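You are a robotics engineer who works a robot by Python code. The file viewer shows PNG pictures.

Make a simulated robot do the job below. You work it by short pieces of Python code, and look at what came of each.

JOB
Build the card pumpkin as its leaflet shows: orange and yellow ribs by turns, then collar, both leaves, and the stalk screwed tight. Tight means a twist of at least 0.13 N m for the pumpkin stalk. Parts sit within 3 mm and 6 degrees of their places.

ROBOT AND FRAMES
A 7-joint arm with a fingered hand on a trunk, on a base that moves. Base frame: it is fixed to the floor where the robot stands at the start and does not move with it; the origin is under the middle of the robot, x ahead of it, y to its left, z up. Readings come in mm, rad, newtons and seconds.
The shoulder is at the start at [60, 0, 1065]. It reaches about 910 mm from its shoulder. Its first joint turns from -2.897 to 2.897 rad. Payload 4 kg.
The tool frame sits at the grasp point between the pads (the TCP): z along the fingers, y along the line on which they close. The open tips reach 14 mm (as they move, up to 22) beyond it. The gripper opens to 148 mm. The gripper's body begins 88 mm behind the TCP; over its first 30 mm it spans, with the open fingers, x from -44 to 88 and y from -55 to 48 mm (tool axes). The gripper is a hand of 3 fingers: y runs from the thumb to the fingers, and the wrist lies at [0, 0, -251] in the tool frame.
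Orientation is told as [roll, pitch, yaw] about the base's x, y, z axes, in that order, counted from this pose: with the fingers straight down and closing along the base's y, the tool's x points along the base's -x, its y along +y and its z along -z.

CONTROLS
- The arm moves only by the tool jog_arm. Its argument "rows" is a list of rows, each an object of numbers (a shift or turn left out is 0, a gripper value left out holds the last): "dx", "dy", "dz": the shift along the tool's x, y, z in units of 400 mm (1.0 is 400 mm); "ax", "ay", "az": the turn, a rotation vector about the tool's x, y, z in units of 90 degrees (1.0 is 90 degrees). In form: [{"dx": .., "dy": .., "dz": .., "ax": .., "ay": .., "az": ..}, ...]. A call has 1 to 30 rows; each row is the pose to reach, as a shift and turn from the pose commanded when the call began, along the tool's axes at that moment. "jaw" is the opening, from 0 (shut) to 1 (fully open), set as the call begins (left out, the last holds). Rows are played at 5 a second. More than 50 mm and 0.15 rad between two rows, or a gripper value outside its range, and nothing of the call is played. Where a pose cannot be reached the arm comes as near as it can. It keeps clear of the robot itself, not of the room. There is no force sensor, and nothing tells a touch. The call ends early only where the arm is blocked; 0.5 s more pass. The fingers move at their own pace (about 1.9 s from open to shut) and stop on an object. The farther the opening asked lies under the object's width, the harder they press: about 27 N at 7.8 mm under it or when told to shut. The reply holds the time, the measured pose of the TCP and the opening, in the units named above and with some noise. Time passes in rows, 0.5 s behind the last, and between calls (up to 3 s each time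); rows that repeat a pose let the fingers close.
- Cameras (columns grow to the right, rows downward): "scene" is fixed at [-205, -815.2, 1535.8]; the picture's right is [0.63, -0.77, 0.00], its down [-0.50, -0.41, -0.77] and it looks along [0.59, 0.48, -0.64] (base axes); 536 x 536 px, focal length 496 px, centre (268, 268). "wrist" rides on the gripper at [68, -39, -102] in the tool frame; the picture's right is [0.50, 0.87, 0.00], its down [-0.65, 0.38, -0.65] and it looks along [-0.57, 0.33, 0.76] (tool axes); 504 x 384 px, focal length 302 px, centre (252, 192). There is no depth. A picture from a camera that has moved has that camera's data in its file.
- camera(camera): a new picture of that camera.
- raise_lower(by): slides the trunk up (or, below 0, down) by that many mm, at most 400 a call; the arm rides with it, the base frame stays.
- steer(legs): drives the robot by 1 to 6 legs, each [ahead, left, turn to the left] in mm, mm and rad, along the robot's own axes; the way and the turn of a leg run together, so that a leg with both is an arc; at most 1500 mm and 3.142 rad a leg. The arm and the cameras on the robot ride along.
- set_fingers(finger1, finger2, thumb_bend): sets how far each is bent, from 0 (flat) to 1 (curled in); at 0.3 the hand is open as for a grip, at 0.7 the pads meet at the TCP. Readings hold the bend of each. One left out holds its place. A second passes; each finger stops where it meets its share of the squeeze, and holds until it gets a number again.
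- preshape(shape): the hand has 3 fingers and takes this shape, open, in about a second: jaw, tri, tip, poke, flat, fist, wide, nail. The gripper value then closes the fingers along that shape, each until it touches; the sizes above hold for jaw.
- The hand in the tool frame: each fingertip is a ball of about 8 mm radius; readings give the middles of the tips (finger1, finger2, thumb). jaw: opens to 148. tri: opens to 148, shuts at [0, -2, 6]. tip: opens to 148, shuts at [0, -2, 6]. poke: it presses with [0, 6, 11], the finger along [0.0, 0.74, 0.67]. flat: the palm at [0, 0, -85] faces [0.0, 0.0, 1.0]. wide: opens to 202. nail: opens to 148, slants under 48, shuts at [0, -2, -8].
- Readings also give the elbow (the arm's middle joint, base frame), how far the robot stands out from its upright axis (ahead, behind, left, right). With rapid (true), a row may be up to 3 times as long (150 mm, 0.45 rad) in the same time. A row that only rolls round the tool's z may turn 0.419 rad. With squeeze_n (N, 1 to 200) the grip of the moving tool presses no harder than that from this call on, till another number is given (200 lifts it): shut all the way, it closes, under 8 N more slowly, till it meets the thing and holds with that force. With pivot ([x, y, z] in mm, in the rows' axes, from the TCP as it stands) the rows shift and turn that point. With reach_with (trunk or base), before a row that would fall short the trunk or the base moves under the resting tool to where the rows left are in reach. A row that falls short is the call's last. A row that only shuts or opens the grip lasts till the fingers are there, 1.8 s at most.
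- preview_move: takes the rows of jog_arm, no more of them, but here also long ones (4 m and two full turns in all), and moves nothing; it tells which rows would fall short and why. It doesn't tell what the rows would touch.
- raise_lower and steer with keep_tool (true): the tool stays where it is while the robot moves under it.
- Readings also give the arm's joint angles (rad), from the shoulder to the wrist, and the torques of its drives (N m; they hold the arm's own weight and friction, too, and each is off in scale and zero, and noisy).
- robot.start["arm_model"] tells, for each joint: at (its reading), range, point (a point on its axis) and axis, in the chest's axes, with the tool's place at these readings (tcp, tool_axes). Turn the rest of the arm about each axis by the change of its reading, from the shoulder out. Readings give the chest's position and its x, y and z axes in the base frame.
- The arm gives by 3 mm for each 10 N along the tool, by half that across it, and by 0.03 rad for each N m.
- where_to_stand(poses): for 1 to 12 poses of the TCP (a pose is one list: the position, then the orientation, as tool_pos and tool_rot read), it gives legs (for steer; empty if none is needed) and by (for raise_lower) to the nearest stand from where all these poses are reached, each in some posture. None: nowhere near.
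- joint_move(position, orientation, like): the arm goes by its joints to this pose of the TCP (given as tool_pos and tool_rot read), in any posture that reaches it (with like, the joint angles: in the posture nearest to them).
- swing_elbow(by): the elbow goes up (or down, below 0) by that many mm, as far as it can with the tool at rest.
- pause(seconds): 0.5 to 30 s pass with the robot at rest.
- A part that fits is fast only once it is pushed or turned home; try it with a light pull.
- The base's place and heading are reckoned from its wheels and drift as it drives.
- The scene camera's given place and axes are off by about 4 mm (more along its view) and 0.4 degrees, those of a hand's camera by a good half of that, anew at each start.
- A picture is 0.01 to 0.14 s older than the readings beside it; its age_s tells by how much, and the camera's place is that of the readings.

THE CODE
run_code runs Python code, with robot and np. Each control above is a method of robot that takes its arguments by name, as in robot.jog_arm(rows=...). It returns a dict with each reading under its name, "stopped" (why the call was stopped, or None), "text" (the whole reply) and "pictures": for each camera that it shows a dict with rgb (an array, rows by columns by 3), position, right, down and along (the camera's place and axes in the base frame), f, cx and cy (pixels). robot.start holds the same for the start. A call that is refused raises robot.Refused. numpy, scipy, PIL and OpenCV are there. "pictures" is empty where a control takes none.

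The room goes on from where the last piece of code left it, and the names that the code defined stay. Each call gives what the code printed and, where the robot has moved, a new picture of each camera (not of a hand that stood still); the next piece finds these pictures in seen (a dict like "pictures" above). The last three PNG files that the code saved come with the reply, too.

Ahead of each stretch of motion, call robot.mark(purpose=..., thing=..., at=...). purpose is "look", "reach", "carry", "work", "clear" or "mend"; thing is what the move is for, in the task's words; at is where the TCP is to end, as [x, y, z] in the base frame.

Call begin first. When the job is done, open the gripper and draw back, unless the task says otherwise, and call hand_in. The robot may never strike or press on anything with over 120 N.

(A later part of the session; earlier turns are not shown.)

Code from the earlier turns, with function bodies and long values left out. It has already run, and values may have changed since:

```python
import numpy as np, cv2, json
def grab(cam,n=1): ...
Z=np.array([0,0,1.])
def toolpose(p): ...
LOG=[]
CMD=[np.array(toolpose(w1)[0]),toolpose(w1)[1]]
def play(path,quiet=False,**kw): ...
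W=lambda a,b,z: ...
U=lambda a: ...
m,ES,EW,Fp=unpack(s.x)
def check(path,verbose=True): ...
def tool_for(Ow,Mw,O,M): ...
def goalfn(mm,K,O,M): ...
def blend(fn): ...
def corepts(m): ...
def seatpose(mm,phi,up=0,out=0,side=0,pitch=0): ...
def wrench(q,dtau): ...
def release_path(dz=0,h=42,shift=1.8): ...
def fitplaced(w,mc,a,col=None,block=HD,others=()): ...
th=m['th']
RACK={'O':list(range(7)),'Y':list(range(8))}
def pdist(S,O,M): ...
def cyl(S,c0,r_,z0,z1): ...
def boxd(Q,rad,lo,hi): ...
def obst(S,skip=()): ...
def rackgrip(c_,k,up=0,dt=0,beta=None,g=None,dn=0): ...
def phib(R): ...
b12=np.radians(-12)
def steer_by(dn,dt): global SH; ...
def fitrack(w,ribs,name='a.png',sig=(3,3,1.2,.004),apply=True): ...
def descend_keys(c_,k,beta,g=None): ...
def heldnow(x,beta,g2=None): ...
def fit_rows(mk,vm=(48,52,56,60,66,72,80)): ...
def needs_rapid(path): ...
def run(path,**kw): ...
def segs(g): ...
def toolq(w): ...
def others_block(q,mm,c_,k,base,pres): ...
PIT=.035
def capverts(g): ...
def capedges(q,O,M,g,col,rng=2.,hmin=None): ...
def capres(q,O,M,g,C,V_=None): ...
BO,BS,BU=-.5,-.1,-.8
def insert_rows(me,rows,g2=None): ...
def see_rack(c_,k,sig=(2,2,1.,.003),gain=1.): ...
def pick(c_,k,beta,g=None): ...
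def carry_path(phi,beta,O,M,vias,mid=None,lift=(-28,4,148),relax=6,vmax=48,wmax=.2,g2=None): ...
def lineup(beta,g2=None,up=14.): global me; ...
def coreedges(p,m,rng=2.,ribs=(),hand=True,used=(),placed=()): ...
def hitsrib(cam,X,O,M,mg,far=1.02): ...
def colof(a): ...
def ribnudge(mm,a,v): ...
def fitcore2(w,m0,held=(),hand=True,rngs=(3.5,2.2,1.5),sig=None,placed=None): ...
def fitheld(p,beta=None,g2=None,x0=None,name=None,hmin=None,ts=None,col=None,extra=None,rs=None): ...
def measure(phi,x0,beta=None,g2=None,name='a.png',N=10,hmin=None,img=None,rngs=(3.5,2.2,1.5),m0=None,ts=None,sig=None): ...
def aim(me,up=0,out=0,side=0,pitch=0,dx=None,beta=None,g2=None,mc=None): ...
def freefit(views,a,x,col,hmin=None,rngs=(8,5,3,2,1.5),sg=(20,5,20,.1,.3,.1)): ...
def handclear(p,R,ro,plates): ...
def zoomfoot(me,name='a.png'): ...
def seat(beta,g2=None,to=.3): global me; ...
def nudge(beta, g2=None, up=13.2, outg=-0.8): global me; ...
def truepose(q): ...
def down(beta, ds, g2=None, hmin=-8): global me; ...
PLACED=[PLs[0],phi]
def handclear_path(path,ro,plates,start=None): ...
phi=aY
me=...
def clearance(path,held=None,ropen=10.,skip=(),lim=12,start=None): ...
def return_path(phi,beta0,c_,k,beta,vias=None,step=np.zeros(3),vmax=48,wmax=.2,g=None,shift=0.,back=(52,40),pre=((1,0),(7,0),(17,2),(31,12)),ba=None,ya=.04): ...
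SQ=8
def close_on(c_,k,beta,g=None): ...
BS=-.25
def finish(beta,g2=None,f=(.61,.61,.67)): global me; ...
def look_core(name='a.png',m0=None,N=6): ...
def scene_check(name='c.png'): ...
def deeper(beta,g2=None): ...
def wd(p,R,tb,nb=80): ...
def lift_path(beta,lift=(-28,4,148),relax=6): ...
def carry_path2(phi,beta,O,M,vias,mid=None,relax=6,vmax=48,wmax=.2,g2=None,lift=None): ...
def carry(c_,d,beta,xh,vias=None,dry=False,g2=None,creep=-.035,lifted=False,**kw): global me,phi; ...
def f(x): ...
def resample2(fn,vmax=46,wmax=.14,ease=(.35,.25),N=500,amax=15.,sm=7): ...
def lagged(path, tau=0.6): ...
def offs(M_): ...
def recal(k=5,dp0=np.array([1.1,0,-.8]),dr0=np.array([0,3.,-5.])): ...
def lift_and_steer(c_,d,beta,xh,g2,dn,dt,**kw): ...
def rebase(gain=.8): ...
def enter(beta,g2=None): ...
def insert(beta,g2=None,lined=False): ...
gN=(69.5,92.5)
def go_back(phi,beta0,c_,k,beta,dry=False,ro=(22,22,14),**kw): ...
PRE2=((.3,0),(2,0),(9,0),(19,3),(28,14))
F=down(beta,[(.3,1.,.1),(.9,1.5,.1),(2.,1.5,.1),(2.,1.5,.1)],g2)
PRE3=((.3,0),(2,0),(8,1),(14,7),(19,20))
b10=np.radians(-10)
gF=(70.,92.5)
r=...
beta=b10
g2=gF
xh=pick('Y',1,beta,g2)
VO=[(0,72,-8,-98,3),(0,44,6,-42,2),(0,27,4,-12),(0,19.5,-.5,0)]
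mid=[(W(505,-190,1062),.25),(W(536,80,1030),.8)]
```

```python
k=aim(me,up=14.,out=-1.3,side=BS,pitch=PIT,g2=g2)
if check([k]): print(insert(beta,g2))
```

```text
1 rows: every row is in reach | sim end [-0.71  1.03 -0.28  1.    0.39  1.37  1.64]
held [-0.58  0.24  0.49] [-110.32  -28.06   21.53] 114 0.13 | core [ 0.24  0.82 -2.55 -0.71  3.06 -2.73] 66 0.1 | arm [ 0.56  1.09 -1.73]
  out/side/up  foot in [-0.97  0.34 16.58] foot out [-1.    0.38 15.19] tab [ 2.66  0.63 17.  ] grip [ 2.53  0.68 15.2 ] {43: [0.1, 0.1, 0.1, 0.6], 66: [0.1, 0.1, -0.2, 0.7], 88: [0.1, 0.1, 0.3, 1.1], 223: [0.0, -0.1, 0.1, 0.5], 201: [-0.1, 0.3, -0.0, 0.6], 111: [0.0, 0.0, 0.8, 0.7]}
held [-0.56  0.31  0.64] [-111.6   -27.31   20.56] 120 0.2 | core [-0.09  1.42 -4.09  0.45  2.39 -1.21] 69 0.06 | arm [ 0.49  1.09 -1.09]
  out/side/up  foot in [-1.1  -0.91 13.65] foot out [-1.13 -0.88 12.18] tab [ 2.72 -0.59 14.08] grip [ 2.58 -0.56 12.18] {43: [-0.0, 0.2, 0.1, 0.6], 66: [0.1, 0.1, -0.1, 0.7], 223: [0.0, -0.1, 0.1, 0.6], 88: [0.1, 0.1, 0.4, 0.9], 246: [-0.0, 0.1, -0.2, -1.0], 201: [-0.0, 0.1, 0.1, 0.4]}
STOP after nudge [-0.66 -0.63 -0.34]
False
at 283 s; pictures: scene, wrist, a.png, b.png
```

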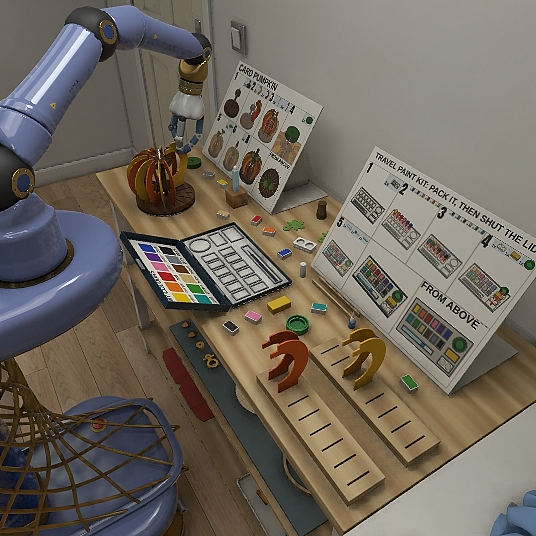

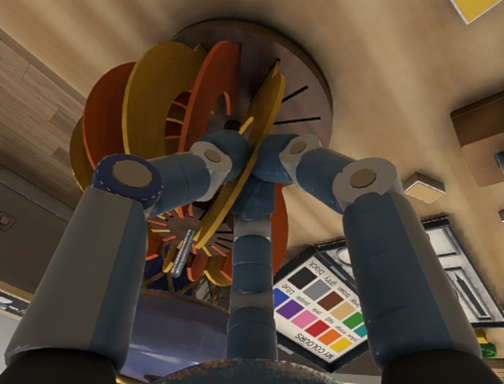

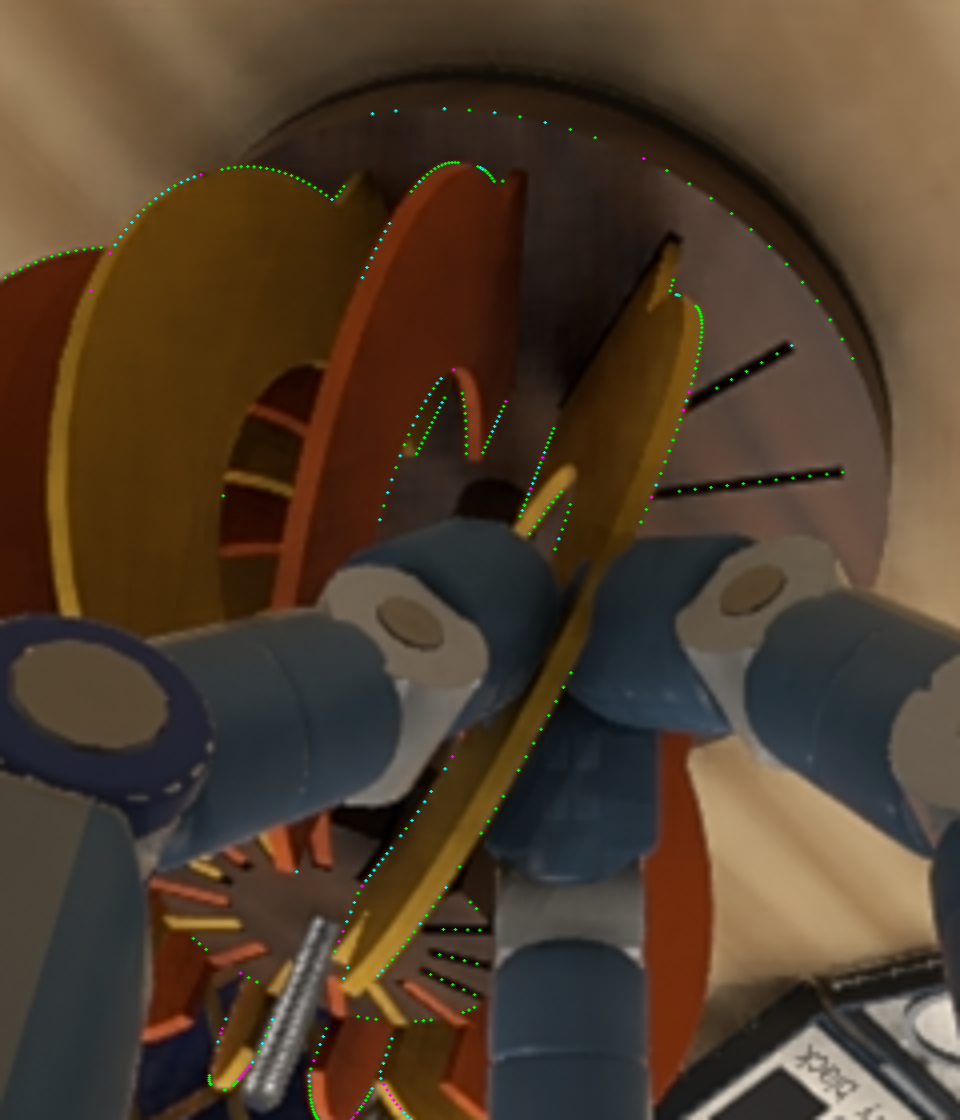

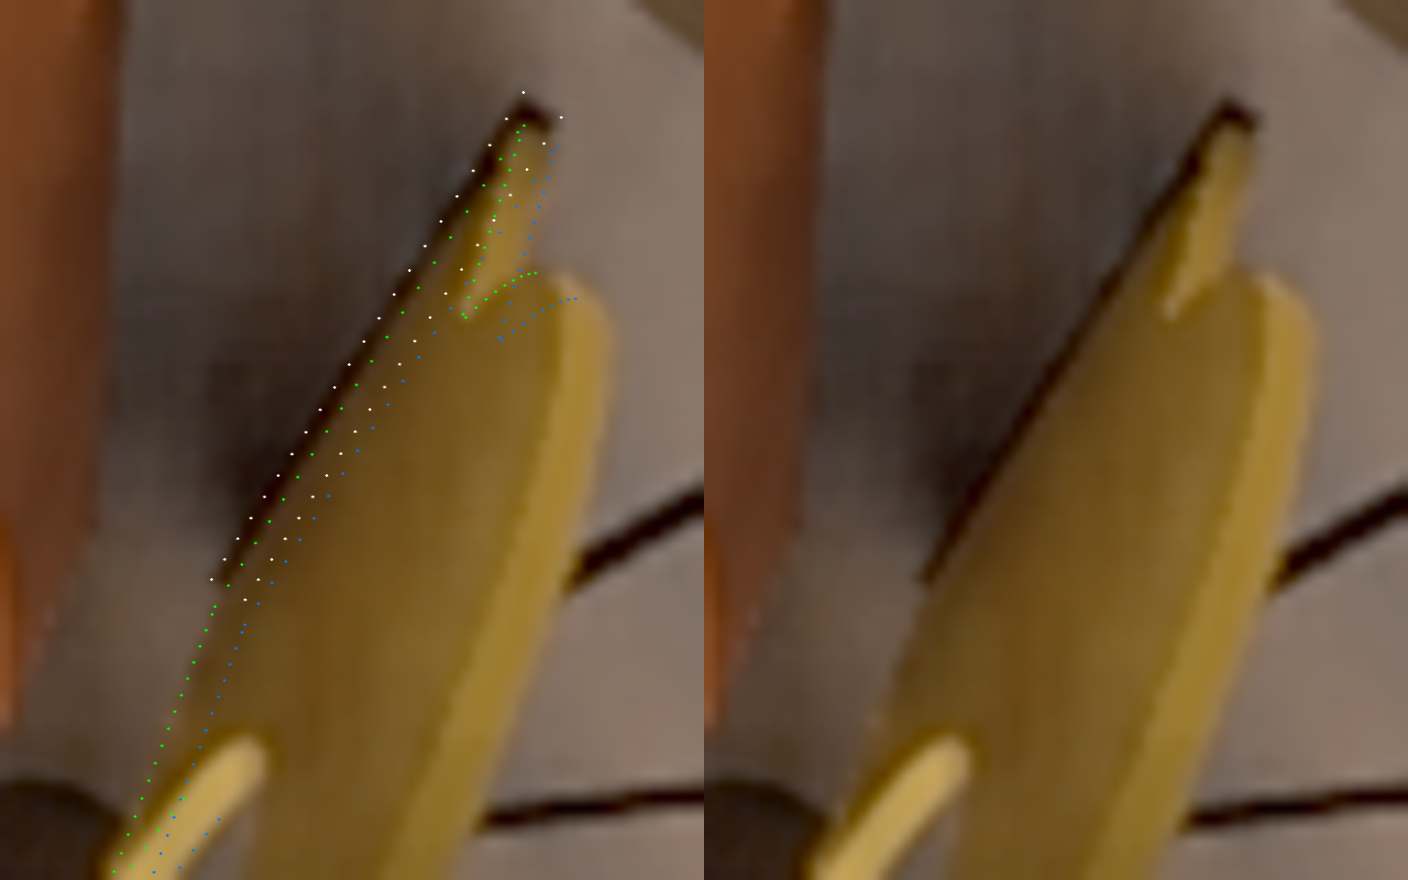

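```python
def rest(beta,g2):
    e=me['rel'][:3,1]-BS
    if abs(e[1])>.42 or abs(e[0])>.65 or abs(e[2])>1.1 or not -2.4<me['rel'][1,0]<.2: print('STOP after nudge',e);zoomfoot(me,'b.png');return False
    if not enter(beta,g2): print('STOP after enter');zoomfoot(me,'b.png');return False
    if not deeper(beta,g2): print('STOP after deeper');return False
    return finish(beta,g2)
nudge(beta,g2,up=13.4);print(rest(beta,g2))
```

```text
held [-0.54  0.32  0.78] [-111.5   -28.59   21.31] 114 0.13 | core [-0.24  1.46 -4.47 -0.93  4.33 -1.52] 69 0.09 | arm [ 0.41  1.31 -2.34]
  out/side/up  foot in [-1.24 -0.04 14.01] foot out [-1.26  0.04 12.6 ] tab [ 2.44  0.21 14.43] grip [ 2.31  0.31 12.6 ] {43: [-0.0, 0.2, 0.1, 0.6], 66: [0.1, 0.1, -0.1, 0.7], 223: [0.0, -0.1, 0.1, 0.6], 88: [0.0, 0.1, 0.4, 0.9], 201: [-0.0, 0.2, 0.0, 0.3], 111: [0.0, -0.0, 0.9, 0.7]}
held [-0.45  0.49  1.35] [-112.05  -31.64   21.47] 114 0.12 | core [ 1.52  1.9  -4.35 -0.25  2.72 -1.19] 71 0.08 | arm [ 1.8   1.   -1.33]
  out/side/up  foot in [-0.59 -0.91 11.45] foot out [-0.61 -0.86 10.18] tab [ 2.71 -0.64 11.83] grip [ 2.59 -0.59 10.19] {43: [-0.0, 0.2, 0.0, 0.4], 66: [0.1, 0.0, -0.1, 0.6], 223: [0.0, -0.1, 0.2, 0.6], 88: [0.1, 0.1, 0.4, 0.9], 201: [-0.0, 0.1, 0.1, 0.6], 246: [0.0, -0.1, -0.2, 0.2]}
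force [-0.12 -0.3   0.65]
held [-0.56  0.51  1.54] [-110.76  -33.72   22.79] 112 0.13 | core [ 0.48  1.24 -5.11  0.23  3.08 -0.1 ] 74 0.07 | arm [ 1.12  0.59 -0.25]
  out/side/up  foot in [-0.17 -0.22  7.22] foot out [-0.19 -0.11  6.02] tab [ 2.95 -0.16  7.58] grip [ 2.84 -0.02  6.03] {43: [0.1, 0.2, -0.0, 0.3], 66: [0.1, 0.1, -0.2, 0.6], 223: [0.0, -0.1, 0.1, 0.5], 88: [0.0, 0.1, 0.4, 0.9], 246: [0.0, -0.0, -0.0, 0.4], 201: [-0.0, 0.1, 0.1, 0.5]}
force [-0.   -0.04 -0.02]
force [0.3  0.13 0.39]
held [-0.47  0.54  1.56] [-105.96  -33.9    22.78] 102 0.14 | core [-0.32  1.73 -5.22 -0.25  2.12 -1.16] 65 0.09 | arm [ 0.42  1.05 -0.54]
  out/side/up  foot in [ 0.35 -0.19 -0.51] foot out [ 0.35 -0.07 -0.37] tab [-0.   -0.33 -0.55] grip [ 0.01 -0.17 -0.38] {43: [-0.0, 0.2, -0.0, 0.4], 66: [0.1, 0.1, -0.1, 0.7], 223: [0.0, -0.2, -0.0, 0.4], 88: [0.0, 0.1, 0.4, 0.9], 201: [-0.0, 0.2, 0.0, 0.5], 246: [0.0, -0.1, -0.2, 0.4]}
[[13.5, 7.0, 4.9], [-15.2, 9.1, 4.7], [0.1, -13.6, 6.0]] [0.67, 0.66, 0.68]
{21: [-0.3, -0.2, 0.6, 0.2], 43: [0.1, 0.2, 0.0, 0.4], 66: [0.1, 0.1, -0.0, 0.8], 88: [0.1, 0.1, 0.5, 0.9], 223: [0.0, -0.1, 0.1, 0.5], 246: [0.0, -0.1, -0.2, 0.4]} [-0.33  1.53 -0.   -0.09  0.   -0.  ]
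True
at 288 s; pictures: scene, wrist, a.png
```

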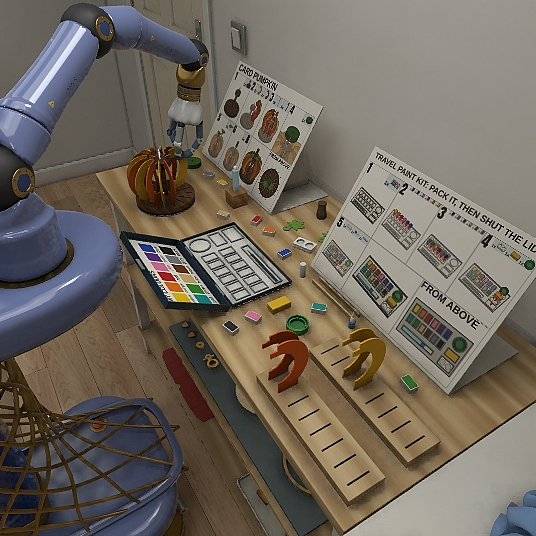

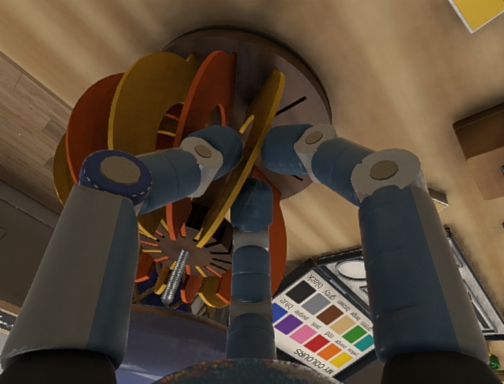

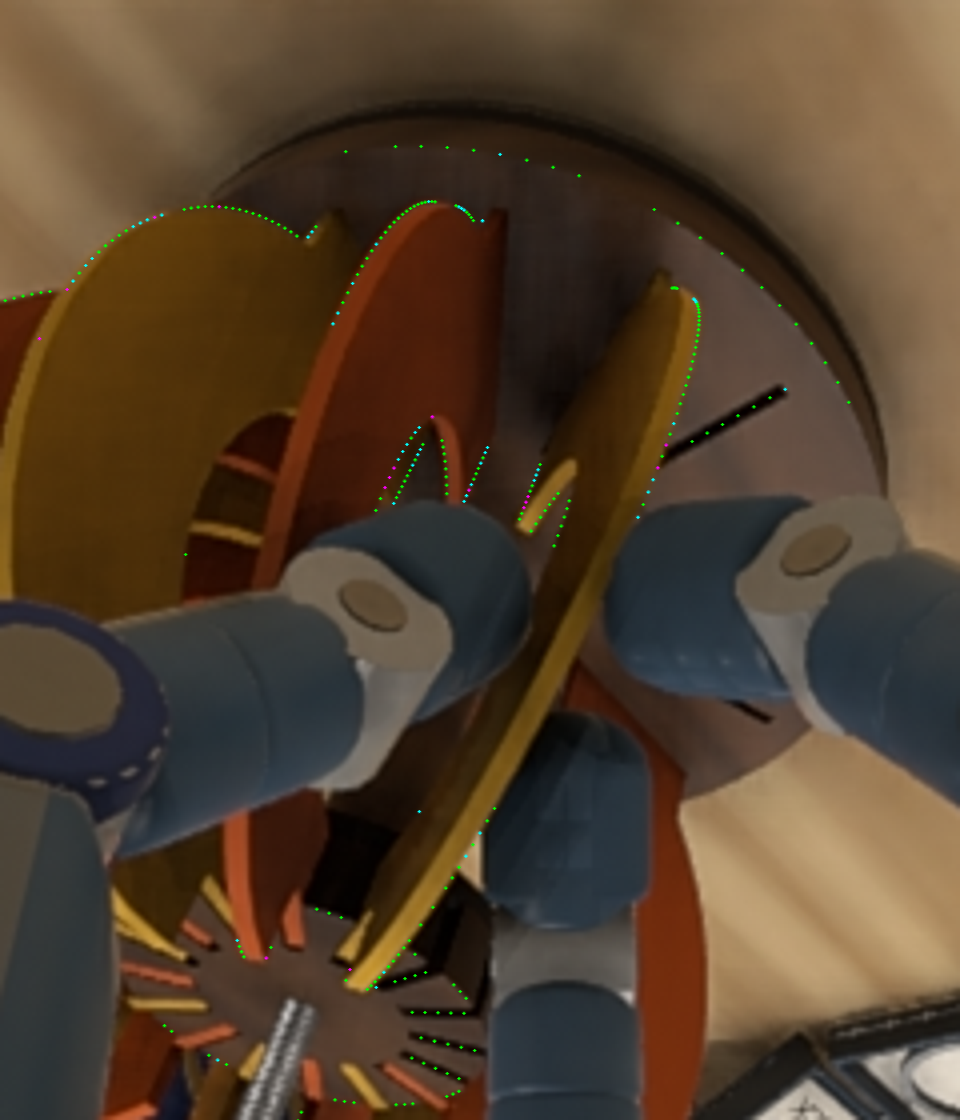

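```python
print([round(float(np.degrees(a-th)%360)) for a in PLACED],RACK,np.degrees(phi-th),np.degrees(beta),g2)
l=LOG[-1];print(l['time_s'],l['tool_pos'],l['joint angles'],l['fingertips'],l['robot x, y, heading']);print(CMD[0],toolpose(grab('wrist',3))[0])
```

```text
[268, 223, 246, 201, 178, 156, 133, 111, 88, 66, 43, 21] {'O': [0, 1], 'Y': [2, 3]} 20.881753379595068 -10.0 (70.0, 92.5)
287.8 [609.4, 139.2, 918.3] [-0.717, 1.018, -0.276, 1.068, 0.396, 1.29, 1.621] [[13.5, 7.0, 4.9], [-15.2, 9.1, 4.7], [0.1, -13.6, 6.0]] [17.5, -12.1, -0.342]
[608.18 138.36 918.41] [608.48 139.49 917.9 ]
at 288 s; pictures: none, as the robot has not moved
```

```python
def close_on(c_,k,beta,g=None):
    kk=rackgrip(c_,k,0,0,beta,g);r=play([kk,kk,kk],quiet=True,jaw=0,squeeze_n=SQ);RACK[c_].remove(k)
    print('closed',r['width'],r['fingertips'],r['time_s'])
    if r['width']>4: r=play([kk],quiet=True);print('closed',r['width'],r['fingertips'],r['time_s'])
    return r
r=go_back(phi,beta,'O',1,b12,g=gN,ro=(22,22,14),shift=.5,pre=PRE2,back=(26,56,14),ba=np.radians(-6),vias=[(W(530,140,1003),.8,2),(W(430,-230,1000),.17,2)])
if isinstance(r,dict): see_rack('O',1,sig=(3,3,1.5,.003));scene_check('a.png')
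```

```text
clearances {'hand-P43': (1.8, 1), 'hand-P21': (1.4, 1)}
clearances {'hand-P21': (3.5, 1)}
clearances {}
at the rack 293.3 [0.445, 0.843, -0.604, 1.358, 0.298, 1.197, 0.536]
rack shift n,t,z [ 0.86  1.33 -0.83] turn 1.3 leans {('O', 0): -28.0, ('O', 1): 37.0} [74, 107]
in command space [ 1.03  1.22 -2.38]
at 293 s; pictures: scene, wrist, c.png, a.png
```

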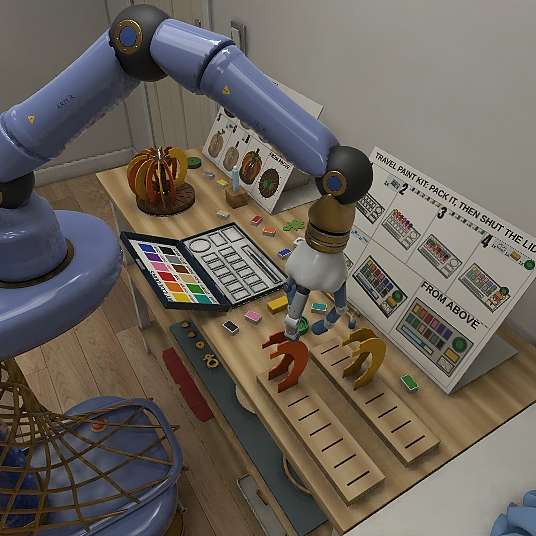

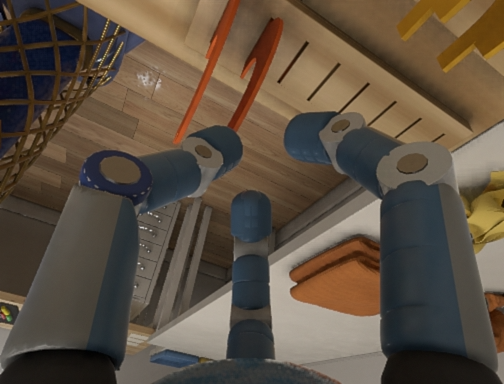

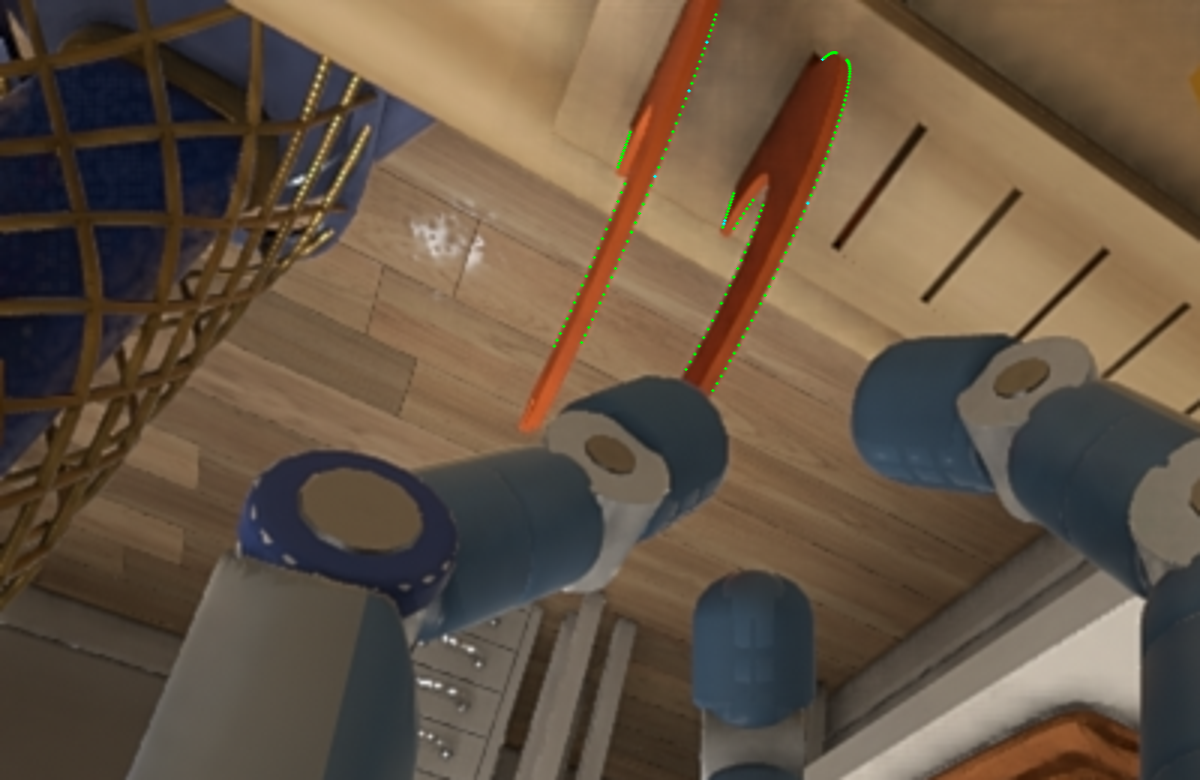

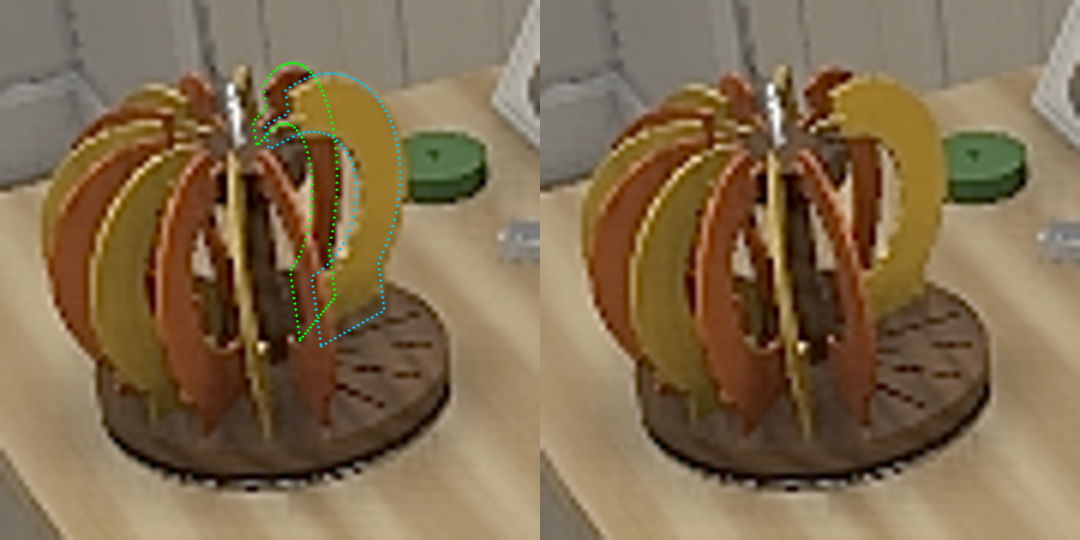

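```python
m['zr']+=1.0
beta=b12;g2=gN
xh=pick('O',1,beta,g2)
VO=[(0,72,22,-108,3),(0,44,15,-44,2),(0,27,5,-12),(0,19.5,-.5,0)]
mid=[(W(455,-190,1062),.25),(W(528,60,1030),.8)]
if np.abs(xh[:3]).max()<2.5 and np.abs(xh[3:]).max()<.06: me_=carry('O',-1.9,beta,xh,g2=g2,creep=-.045,vias=VO,mid=mid,lift=(-2,24,148),relax=5)
```

```text
clearances {'hand-O0': (-4.6, 5), 'hand-O1': (2.2, 5)}
closed 1.9 [[6.4, 5.3, 5.0], [-5.9, 4.2, 6.2], [-0.6, -9.2, 6.4]] 296.1
held [0.41 0.75 1.85] [-8.85 -7.74  4.76] 127 0.1
clearances {'hand-O0': (5.8, 1), 'rib-disc': (6.1, 25), 'rib-hub': (8.5, 25), 'rib-P21': (9.3, 25), 'hand-P21': (10.9, 25)}
clearances {'hand-O0': (5.5, 1), 'rib-O0': (11.4, 8), 'rib-disc': (6.2, 27), 'rib-hub': (8.6, 27), 'rib-P21': (9.4, 27), 'hand-P21': (11.1, 27)}
at the core 301.6 [-0.7, 0.965, -0.346, 1.133, 0.464, 1.312, 1.888]
held [1.01 0.84 1.84] [-57.12 -13.9   14.91] 131 0.11 | core [ 0.18  0.82 -3.43 -0.35  0.85 -1.75] 50 0.11 | arm [ 0.79  0.04 -0.9 ]
  out/side/up  foot in [ 1.77 -1.76 20.06] foot out [ 1.74 -0.79 18.99] tab [ 4.57 -1.58 20.4 ] grip [ 4.45 -0.34 19.  ] {21: [0.1, 0.2, 1.1, 0.2], 178: [-0.0, 0.4, -0.3, 0.2], 43: [-0.0, 0.2, 0.0, 0.9], 201: [0.0, 0.1, 0.2, 0.3], 66: [0.1, 0.1, -0.1, 0.8], 223: [0.0, -0.1, -0.0, 0.4]}
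at 302 s; pictures: scene, wrist, b.png, a.png
```

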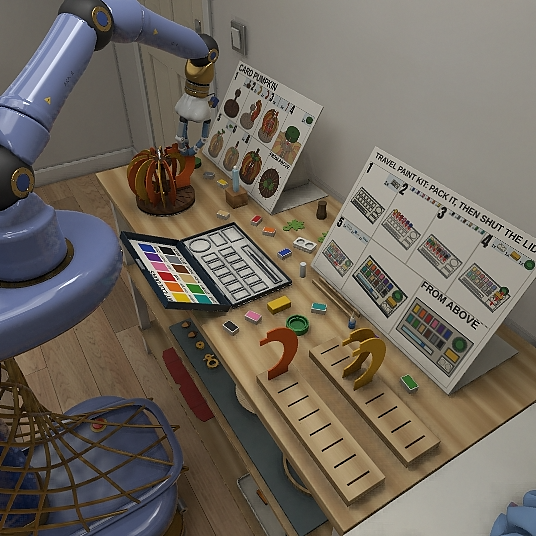

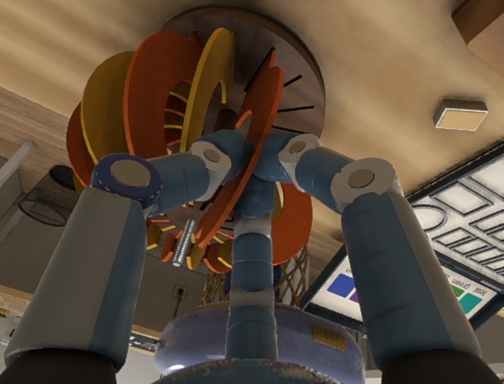

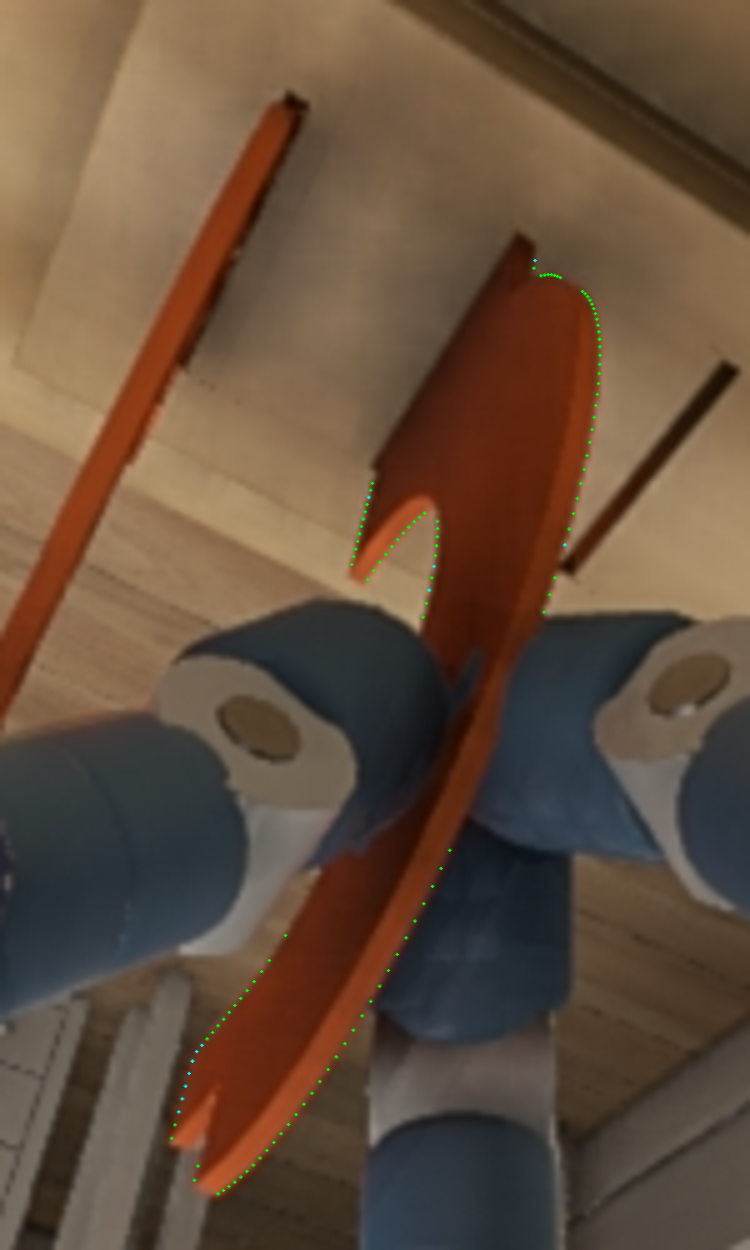

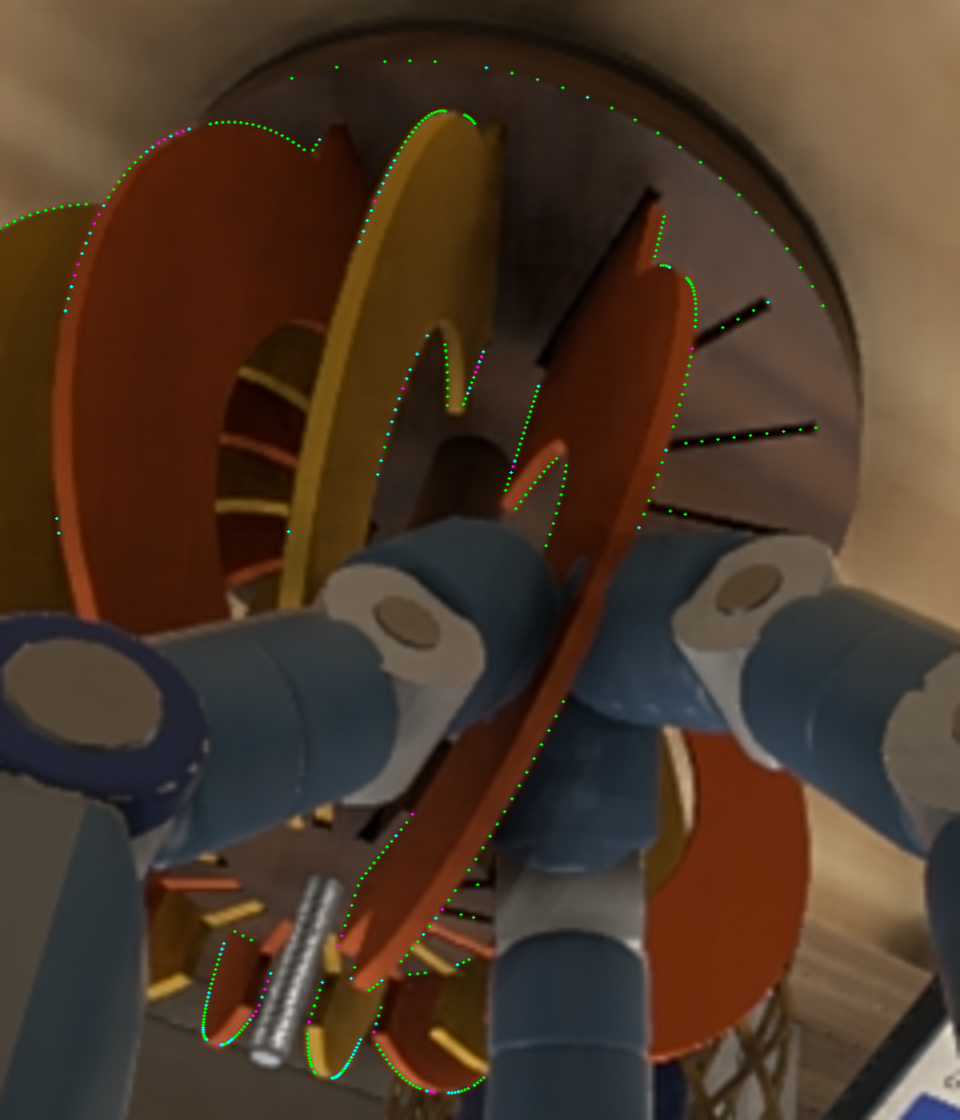

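```python
m['zr']+=1.5
def nudge(beta,g2=None,up=13.2,outg=-.8):
    global me
    e=U(np.array(me['ph_']));s_=np.cross(Z,e);rel=me['rel'][1];ds=BS-rel[1];ds=ds-np.clip(ds*.25,-.25,.25)
    k=(CMD[0]+e*np.clip(outg+BO-rel[0],-.6,.6)*.7+s_*ds+Z*min(0,up+BU-rel[2]),CMD[1].copy())
    play([k,k],quiet=True);me=measure(me['phi'],me['x'],beta,g2);return me['rel'][:3,1]-BS
print(insert(beta,g2))
```

```text
held [1.03 0.88 2.02] [-58.4  -14.94  13.26] 120 0.13 | core [ 0.91  0.98 -1.89  0.35  1.03 -2.06] 55 0.1 | arm [ 1.03  0.27 -0.43]
  out/side/up  foot in [-2.05 -0.06 15.53] foot out [-2.08 -0.23 13.98] tab [ 2.   -0.18 15.99] grip [ 1.85 -0.4  13.98] {21: [0.1, 0.2, 1.2, 0.3], 178: [-0.0, 0.4, -0.4, 0.2], 43: [-0.0, 0.2, 0.1, 1.1], 201: [0.0, 0.1, 0.2, 0.4], 66: [0.1, 0.1, 0.0, 0.9], 223: [0.0, -0.1, -0.0, 0.4]}
held [1.   0.88 2.06] [-58.27 -16.65  13.49] 125 0.14 | core [-0.8   1.59 -3.21  0.5   1.71 -2.48] 57 0.09 | arm [-0.83  1.17 -0.35]
  out/side/up  foot in [-1.88  0.3  14.14] foot out [-1.91  0.19 12.64] tab [ 2.05  0.03 14.59] grip [ 1.91 -0.1  12.64] {21: [0.1, 0.2, 1.2, 0.4], 178: [-0.0, 0.4, -0.3, 0.2], 43: [-0.0, 0.2, 0.1, 1.1], 201: [0.0, 0.1, 0.2, 0.3], 66: [0.1, 0.0, -0.0, 0.7], 223: [0.0, -0.0, 0.0, 0.5]}
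STOP after nudge [0.55 0.44 0.28]
False
at 303 s; pictures: scene, wrist, a.png, b.png
```

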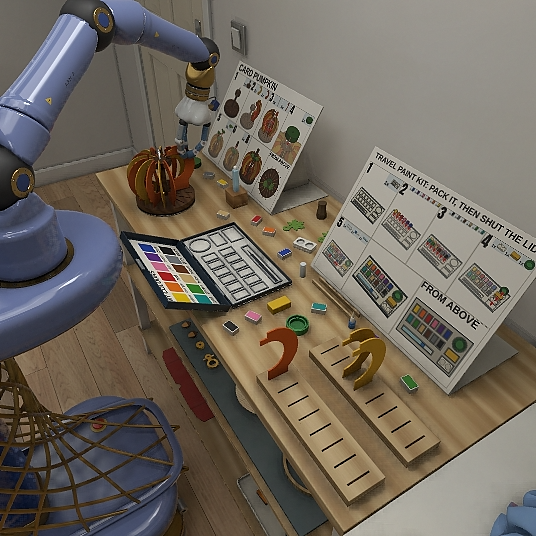

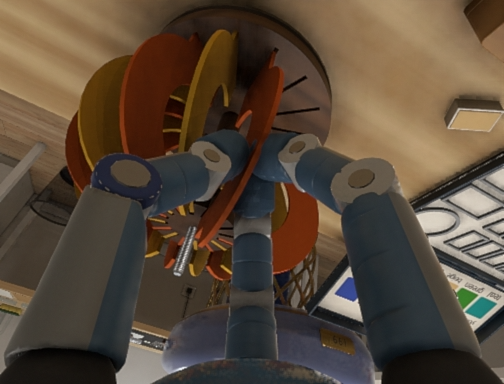

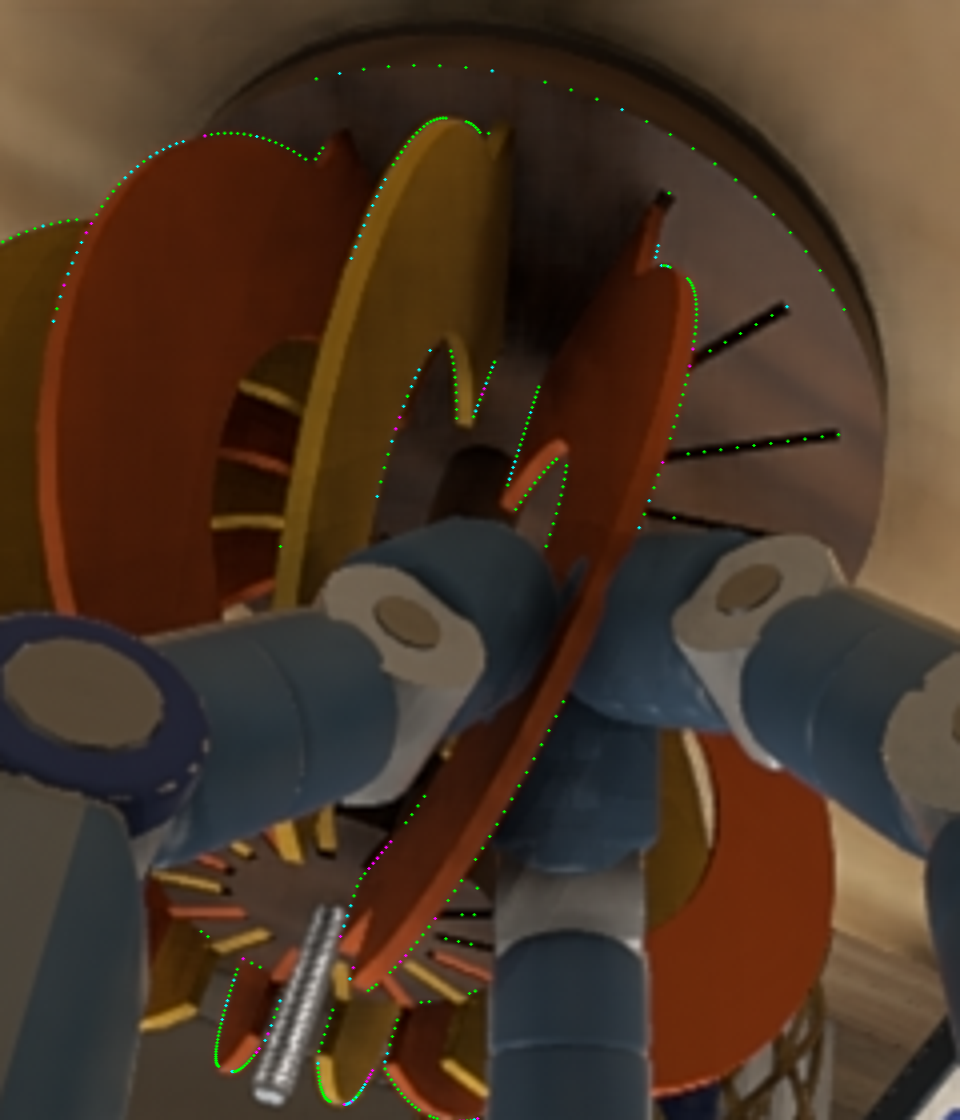

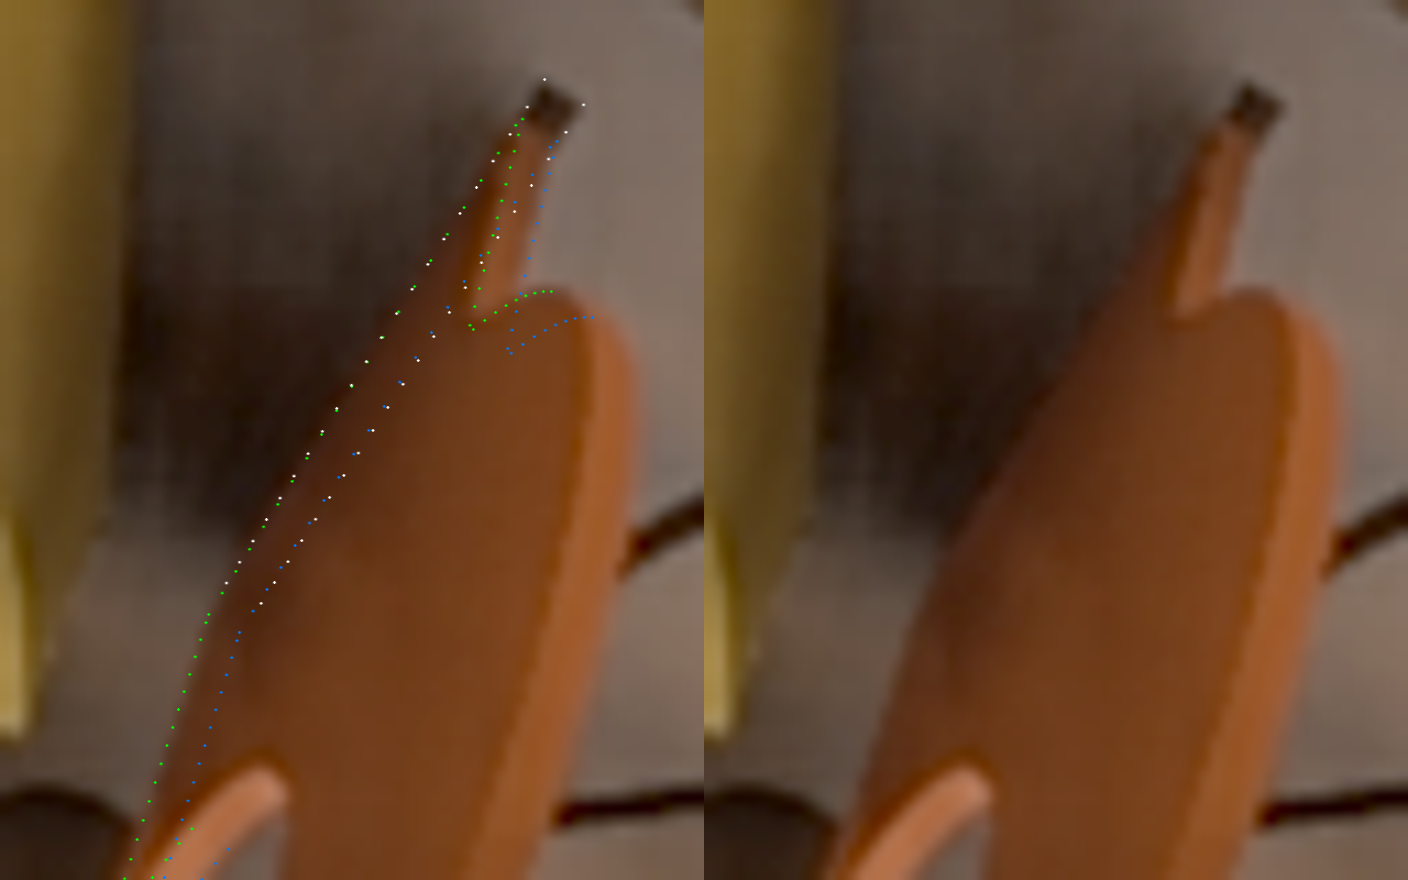

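```python
ok=enter(beta,g2);print(ok)
if ok: ok=deeper(beta,g2);print(ok)
if ok: print(finish(beta,g2))
else: zoomfoot(me,'b.png')
```

```text
held [0.79 0.81 1.91] [-58.13 -19.79  14.23] 118 0.13 | core [-0.88  0.85 -3.36  0.06  0.91 -1.6 ] 61 0.08 | arm [-0.19  0.44 -0.5 ]
  out/side/up  foot in [ 0.16 -0.   10.78] foot out [ 0.14 -0.05  9.46] tab [ 3.6  -0.23 11.18] grip [ 3.48 -0.28  9.47] {21: [0.1, 0.3, 1.1, 0.3], 178: [0.0, 0.4, -0.3, 0.1], 43: [-0.0, 0.2, 0.1, 1.2], 201: [0.0, 0.1, 0.2, 0.5], 66: [0.1, 0.1, -0.0, 1.0], 223: [0.0, -0.1, -0.0, 0.5]}
force [-0.49 -0.07 -0.2 ]
True
held [0.9  0.83 1.9 ] [-58.44 -17.88  15.28] 108 0.11 | core [ 0.39  2.33 -3.72 -0.32  2.8  -2.46] 61 0.08 | arm [ 1.33  1.38 -0.93]
  out/side/up  foot in [ 0.25 -0.27  6.72] foot out [ 0.23 -0.34  5.3 ] tab [ 3.97 -0.55  7.15] grip [ 3.83 -0.63  5.31] {21: [0.1, 0.2, 1.0, 0.1], 178: [-0.0, 0.4, -0.3, 0.3], 43: [-0.0, 0.2, 0.1, 1.0], 201: [0.0, 0.0, 0.2, 0.4], 66: [0.1, 0.0, -0.0, 0.7], 223: [0.0, -0.1, -0.2, 0.5]}
force [ 0.01  0.02 -0.21]
True
force [-0.05 -0.18  0.42]
held [0.94 0.81 1.81] [-55.23 -16.43  19.  ] 111 0.11 | core [-0.45  1.65 -4.3  -0.47  1.49 -1.22] 64 0.07 | arm [ 0.32  0.9  -0.71]
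  out/side/up  foot in [-0.3  -0.64 -0.38] foot out [-0.3  -0.53 -0.37] tab [-0.31 -0.33 -0.38] grip [-0.31 -0.21 -0.37] {21: [0.1, 0.2, 1.0, 0.2], 178: [0.0, 0.3, -0.2, 0.1], 43: [-0.0, 0.2, 0.0, 1.0], 201: [0.0, 0.1, 0.3, 0.5], 66: [0.1, 0.1, -0.1, 0.9], 223: [0.0, -0.1, -0.1, 0.5]}
[[15.1, 8.3, 5.0], [-13.2, 8.2, 4.8], [0.3, -13.2, 5.5]] [0.66, 0.66, 0.67]
{358: [-0.2, -0.1, -0.9, 0.7], 21: [0.1, 0.3, 1.1, 0.3], 178: [0.0, 0.2, -0.1, 0.2], 43: [-0.0, 0.2, 0.1, 1.0], 201: [0.0, 0.1, 0.2, 0.5], 66: [0.1, 0.1, 0.1, 0.9]} [-0.35  1.18 -0.   -0.18  0.   -0.  ]
True
at 307 s; pictures: scene, wrist, a.png
```

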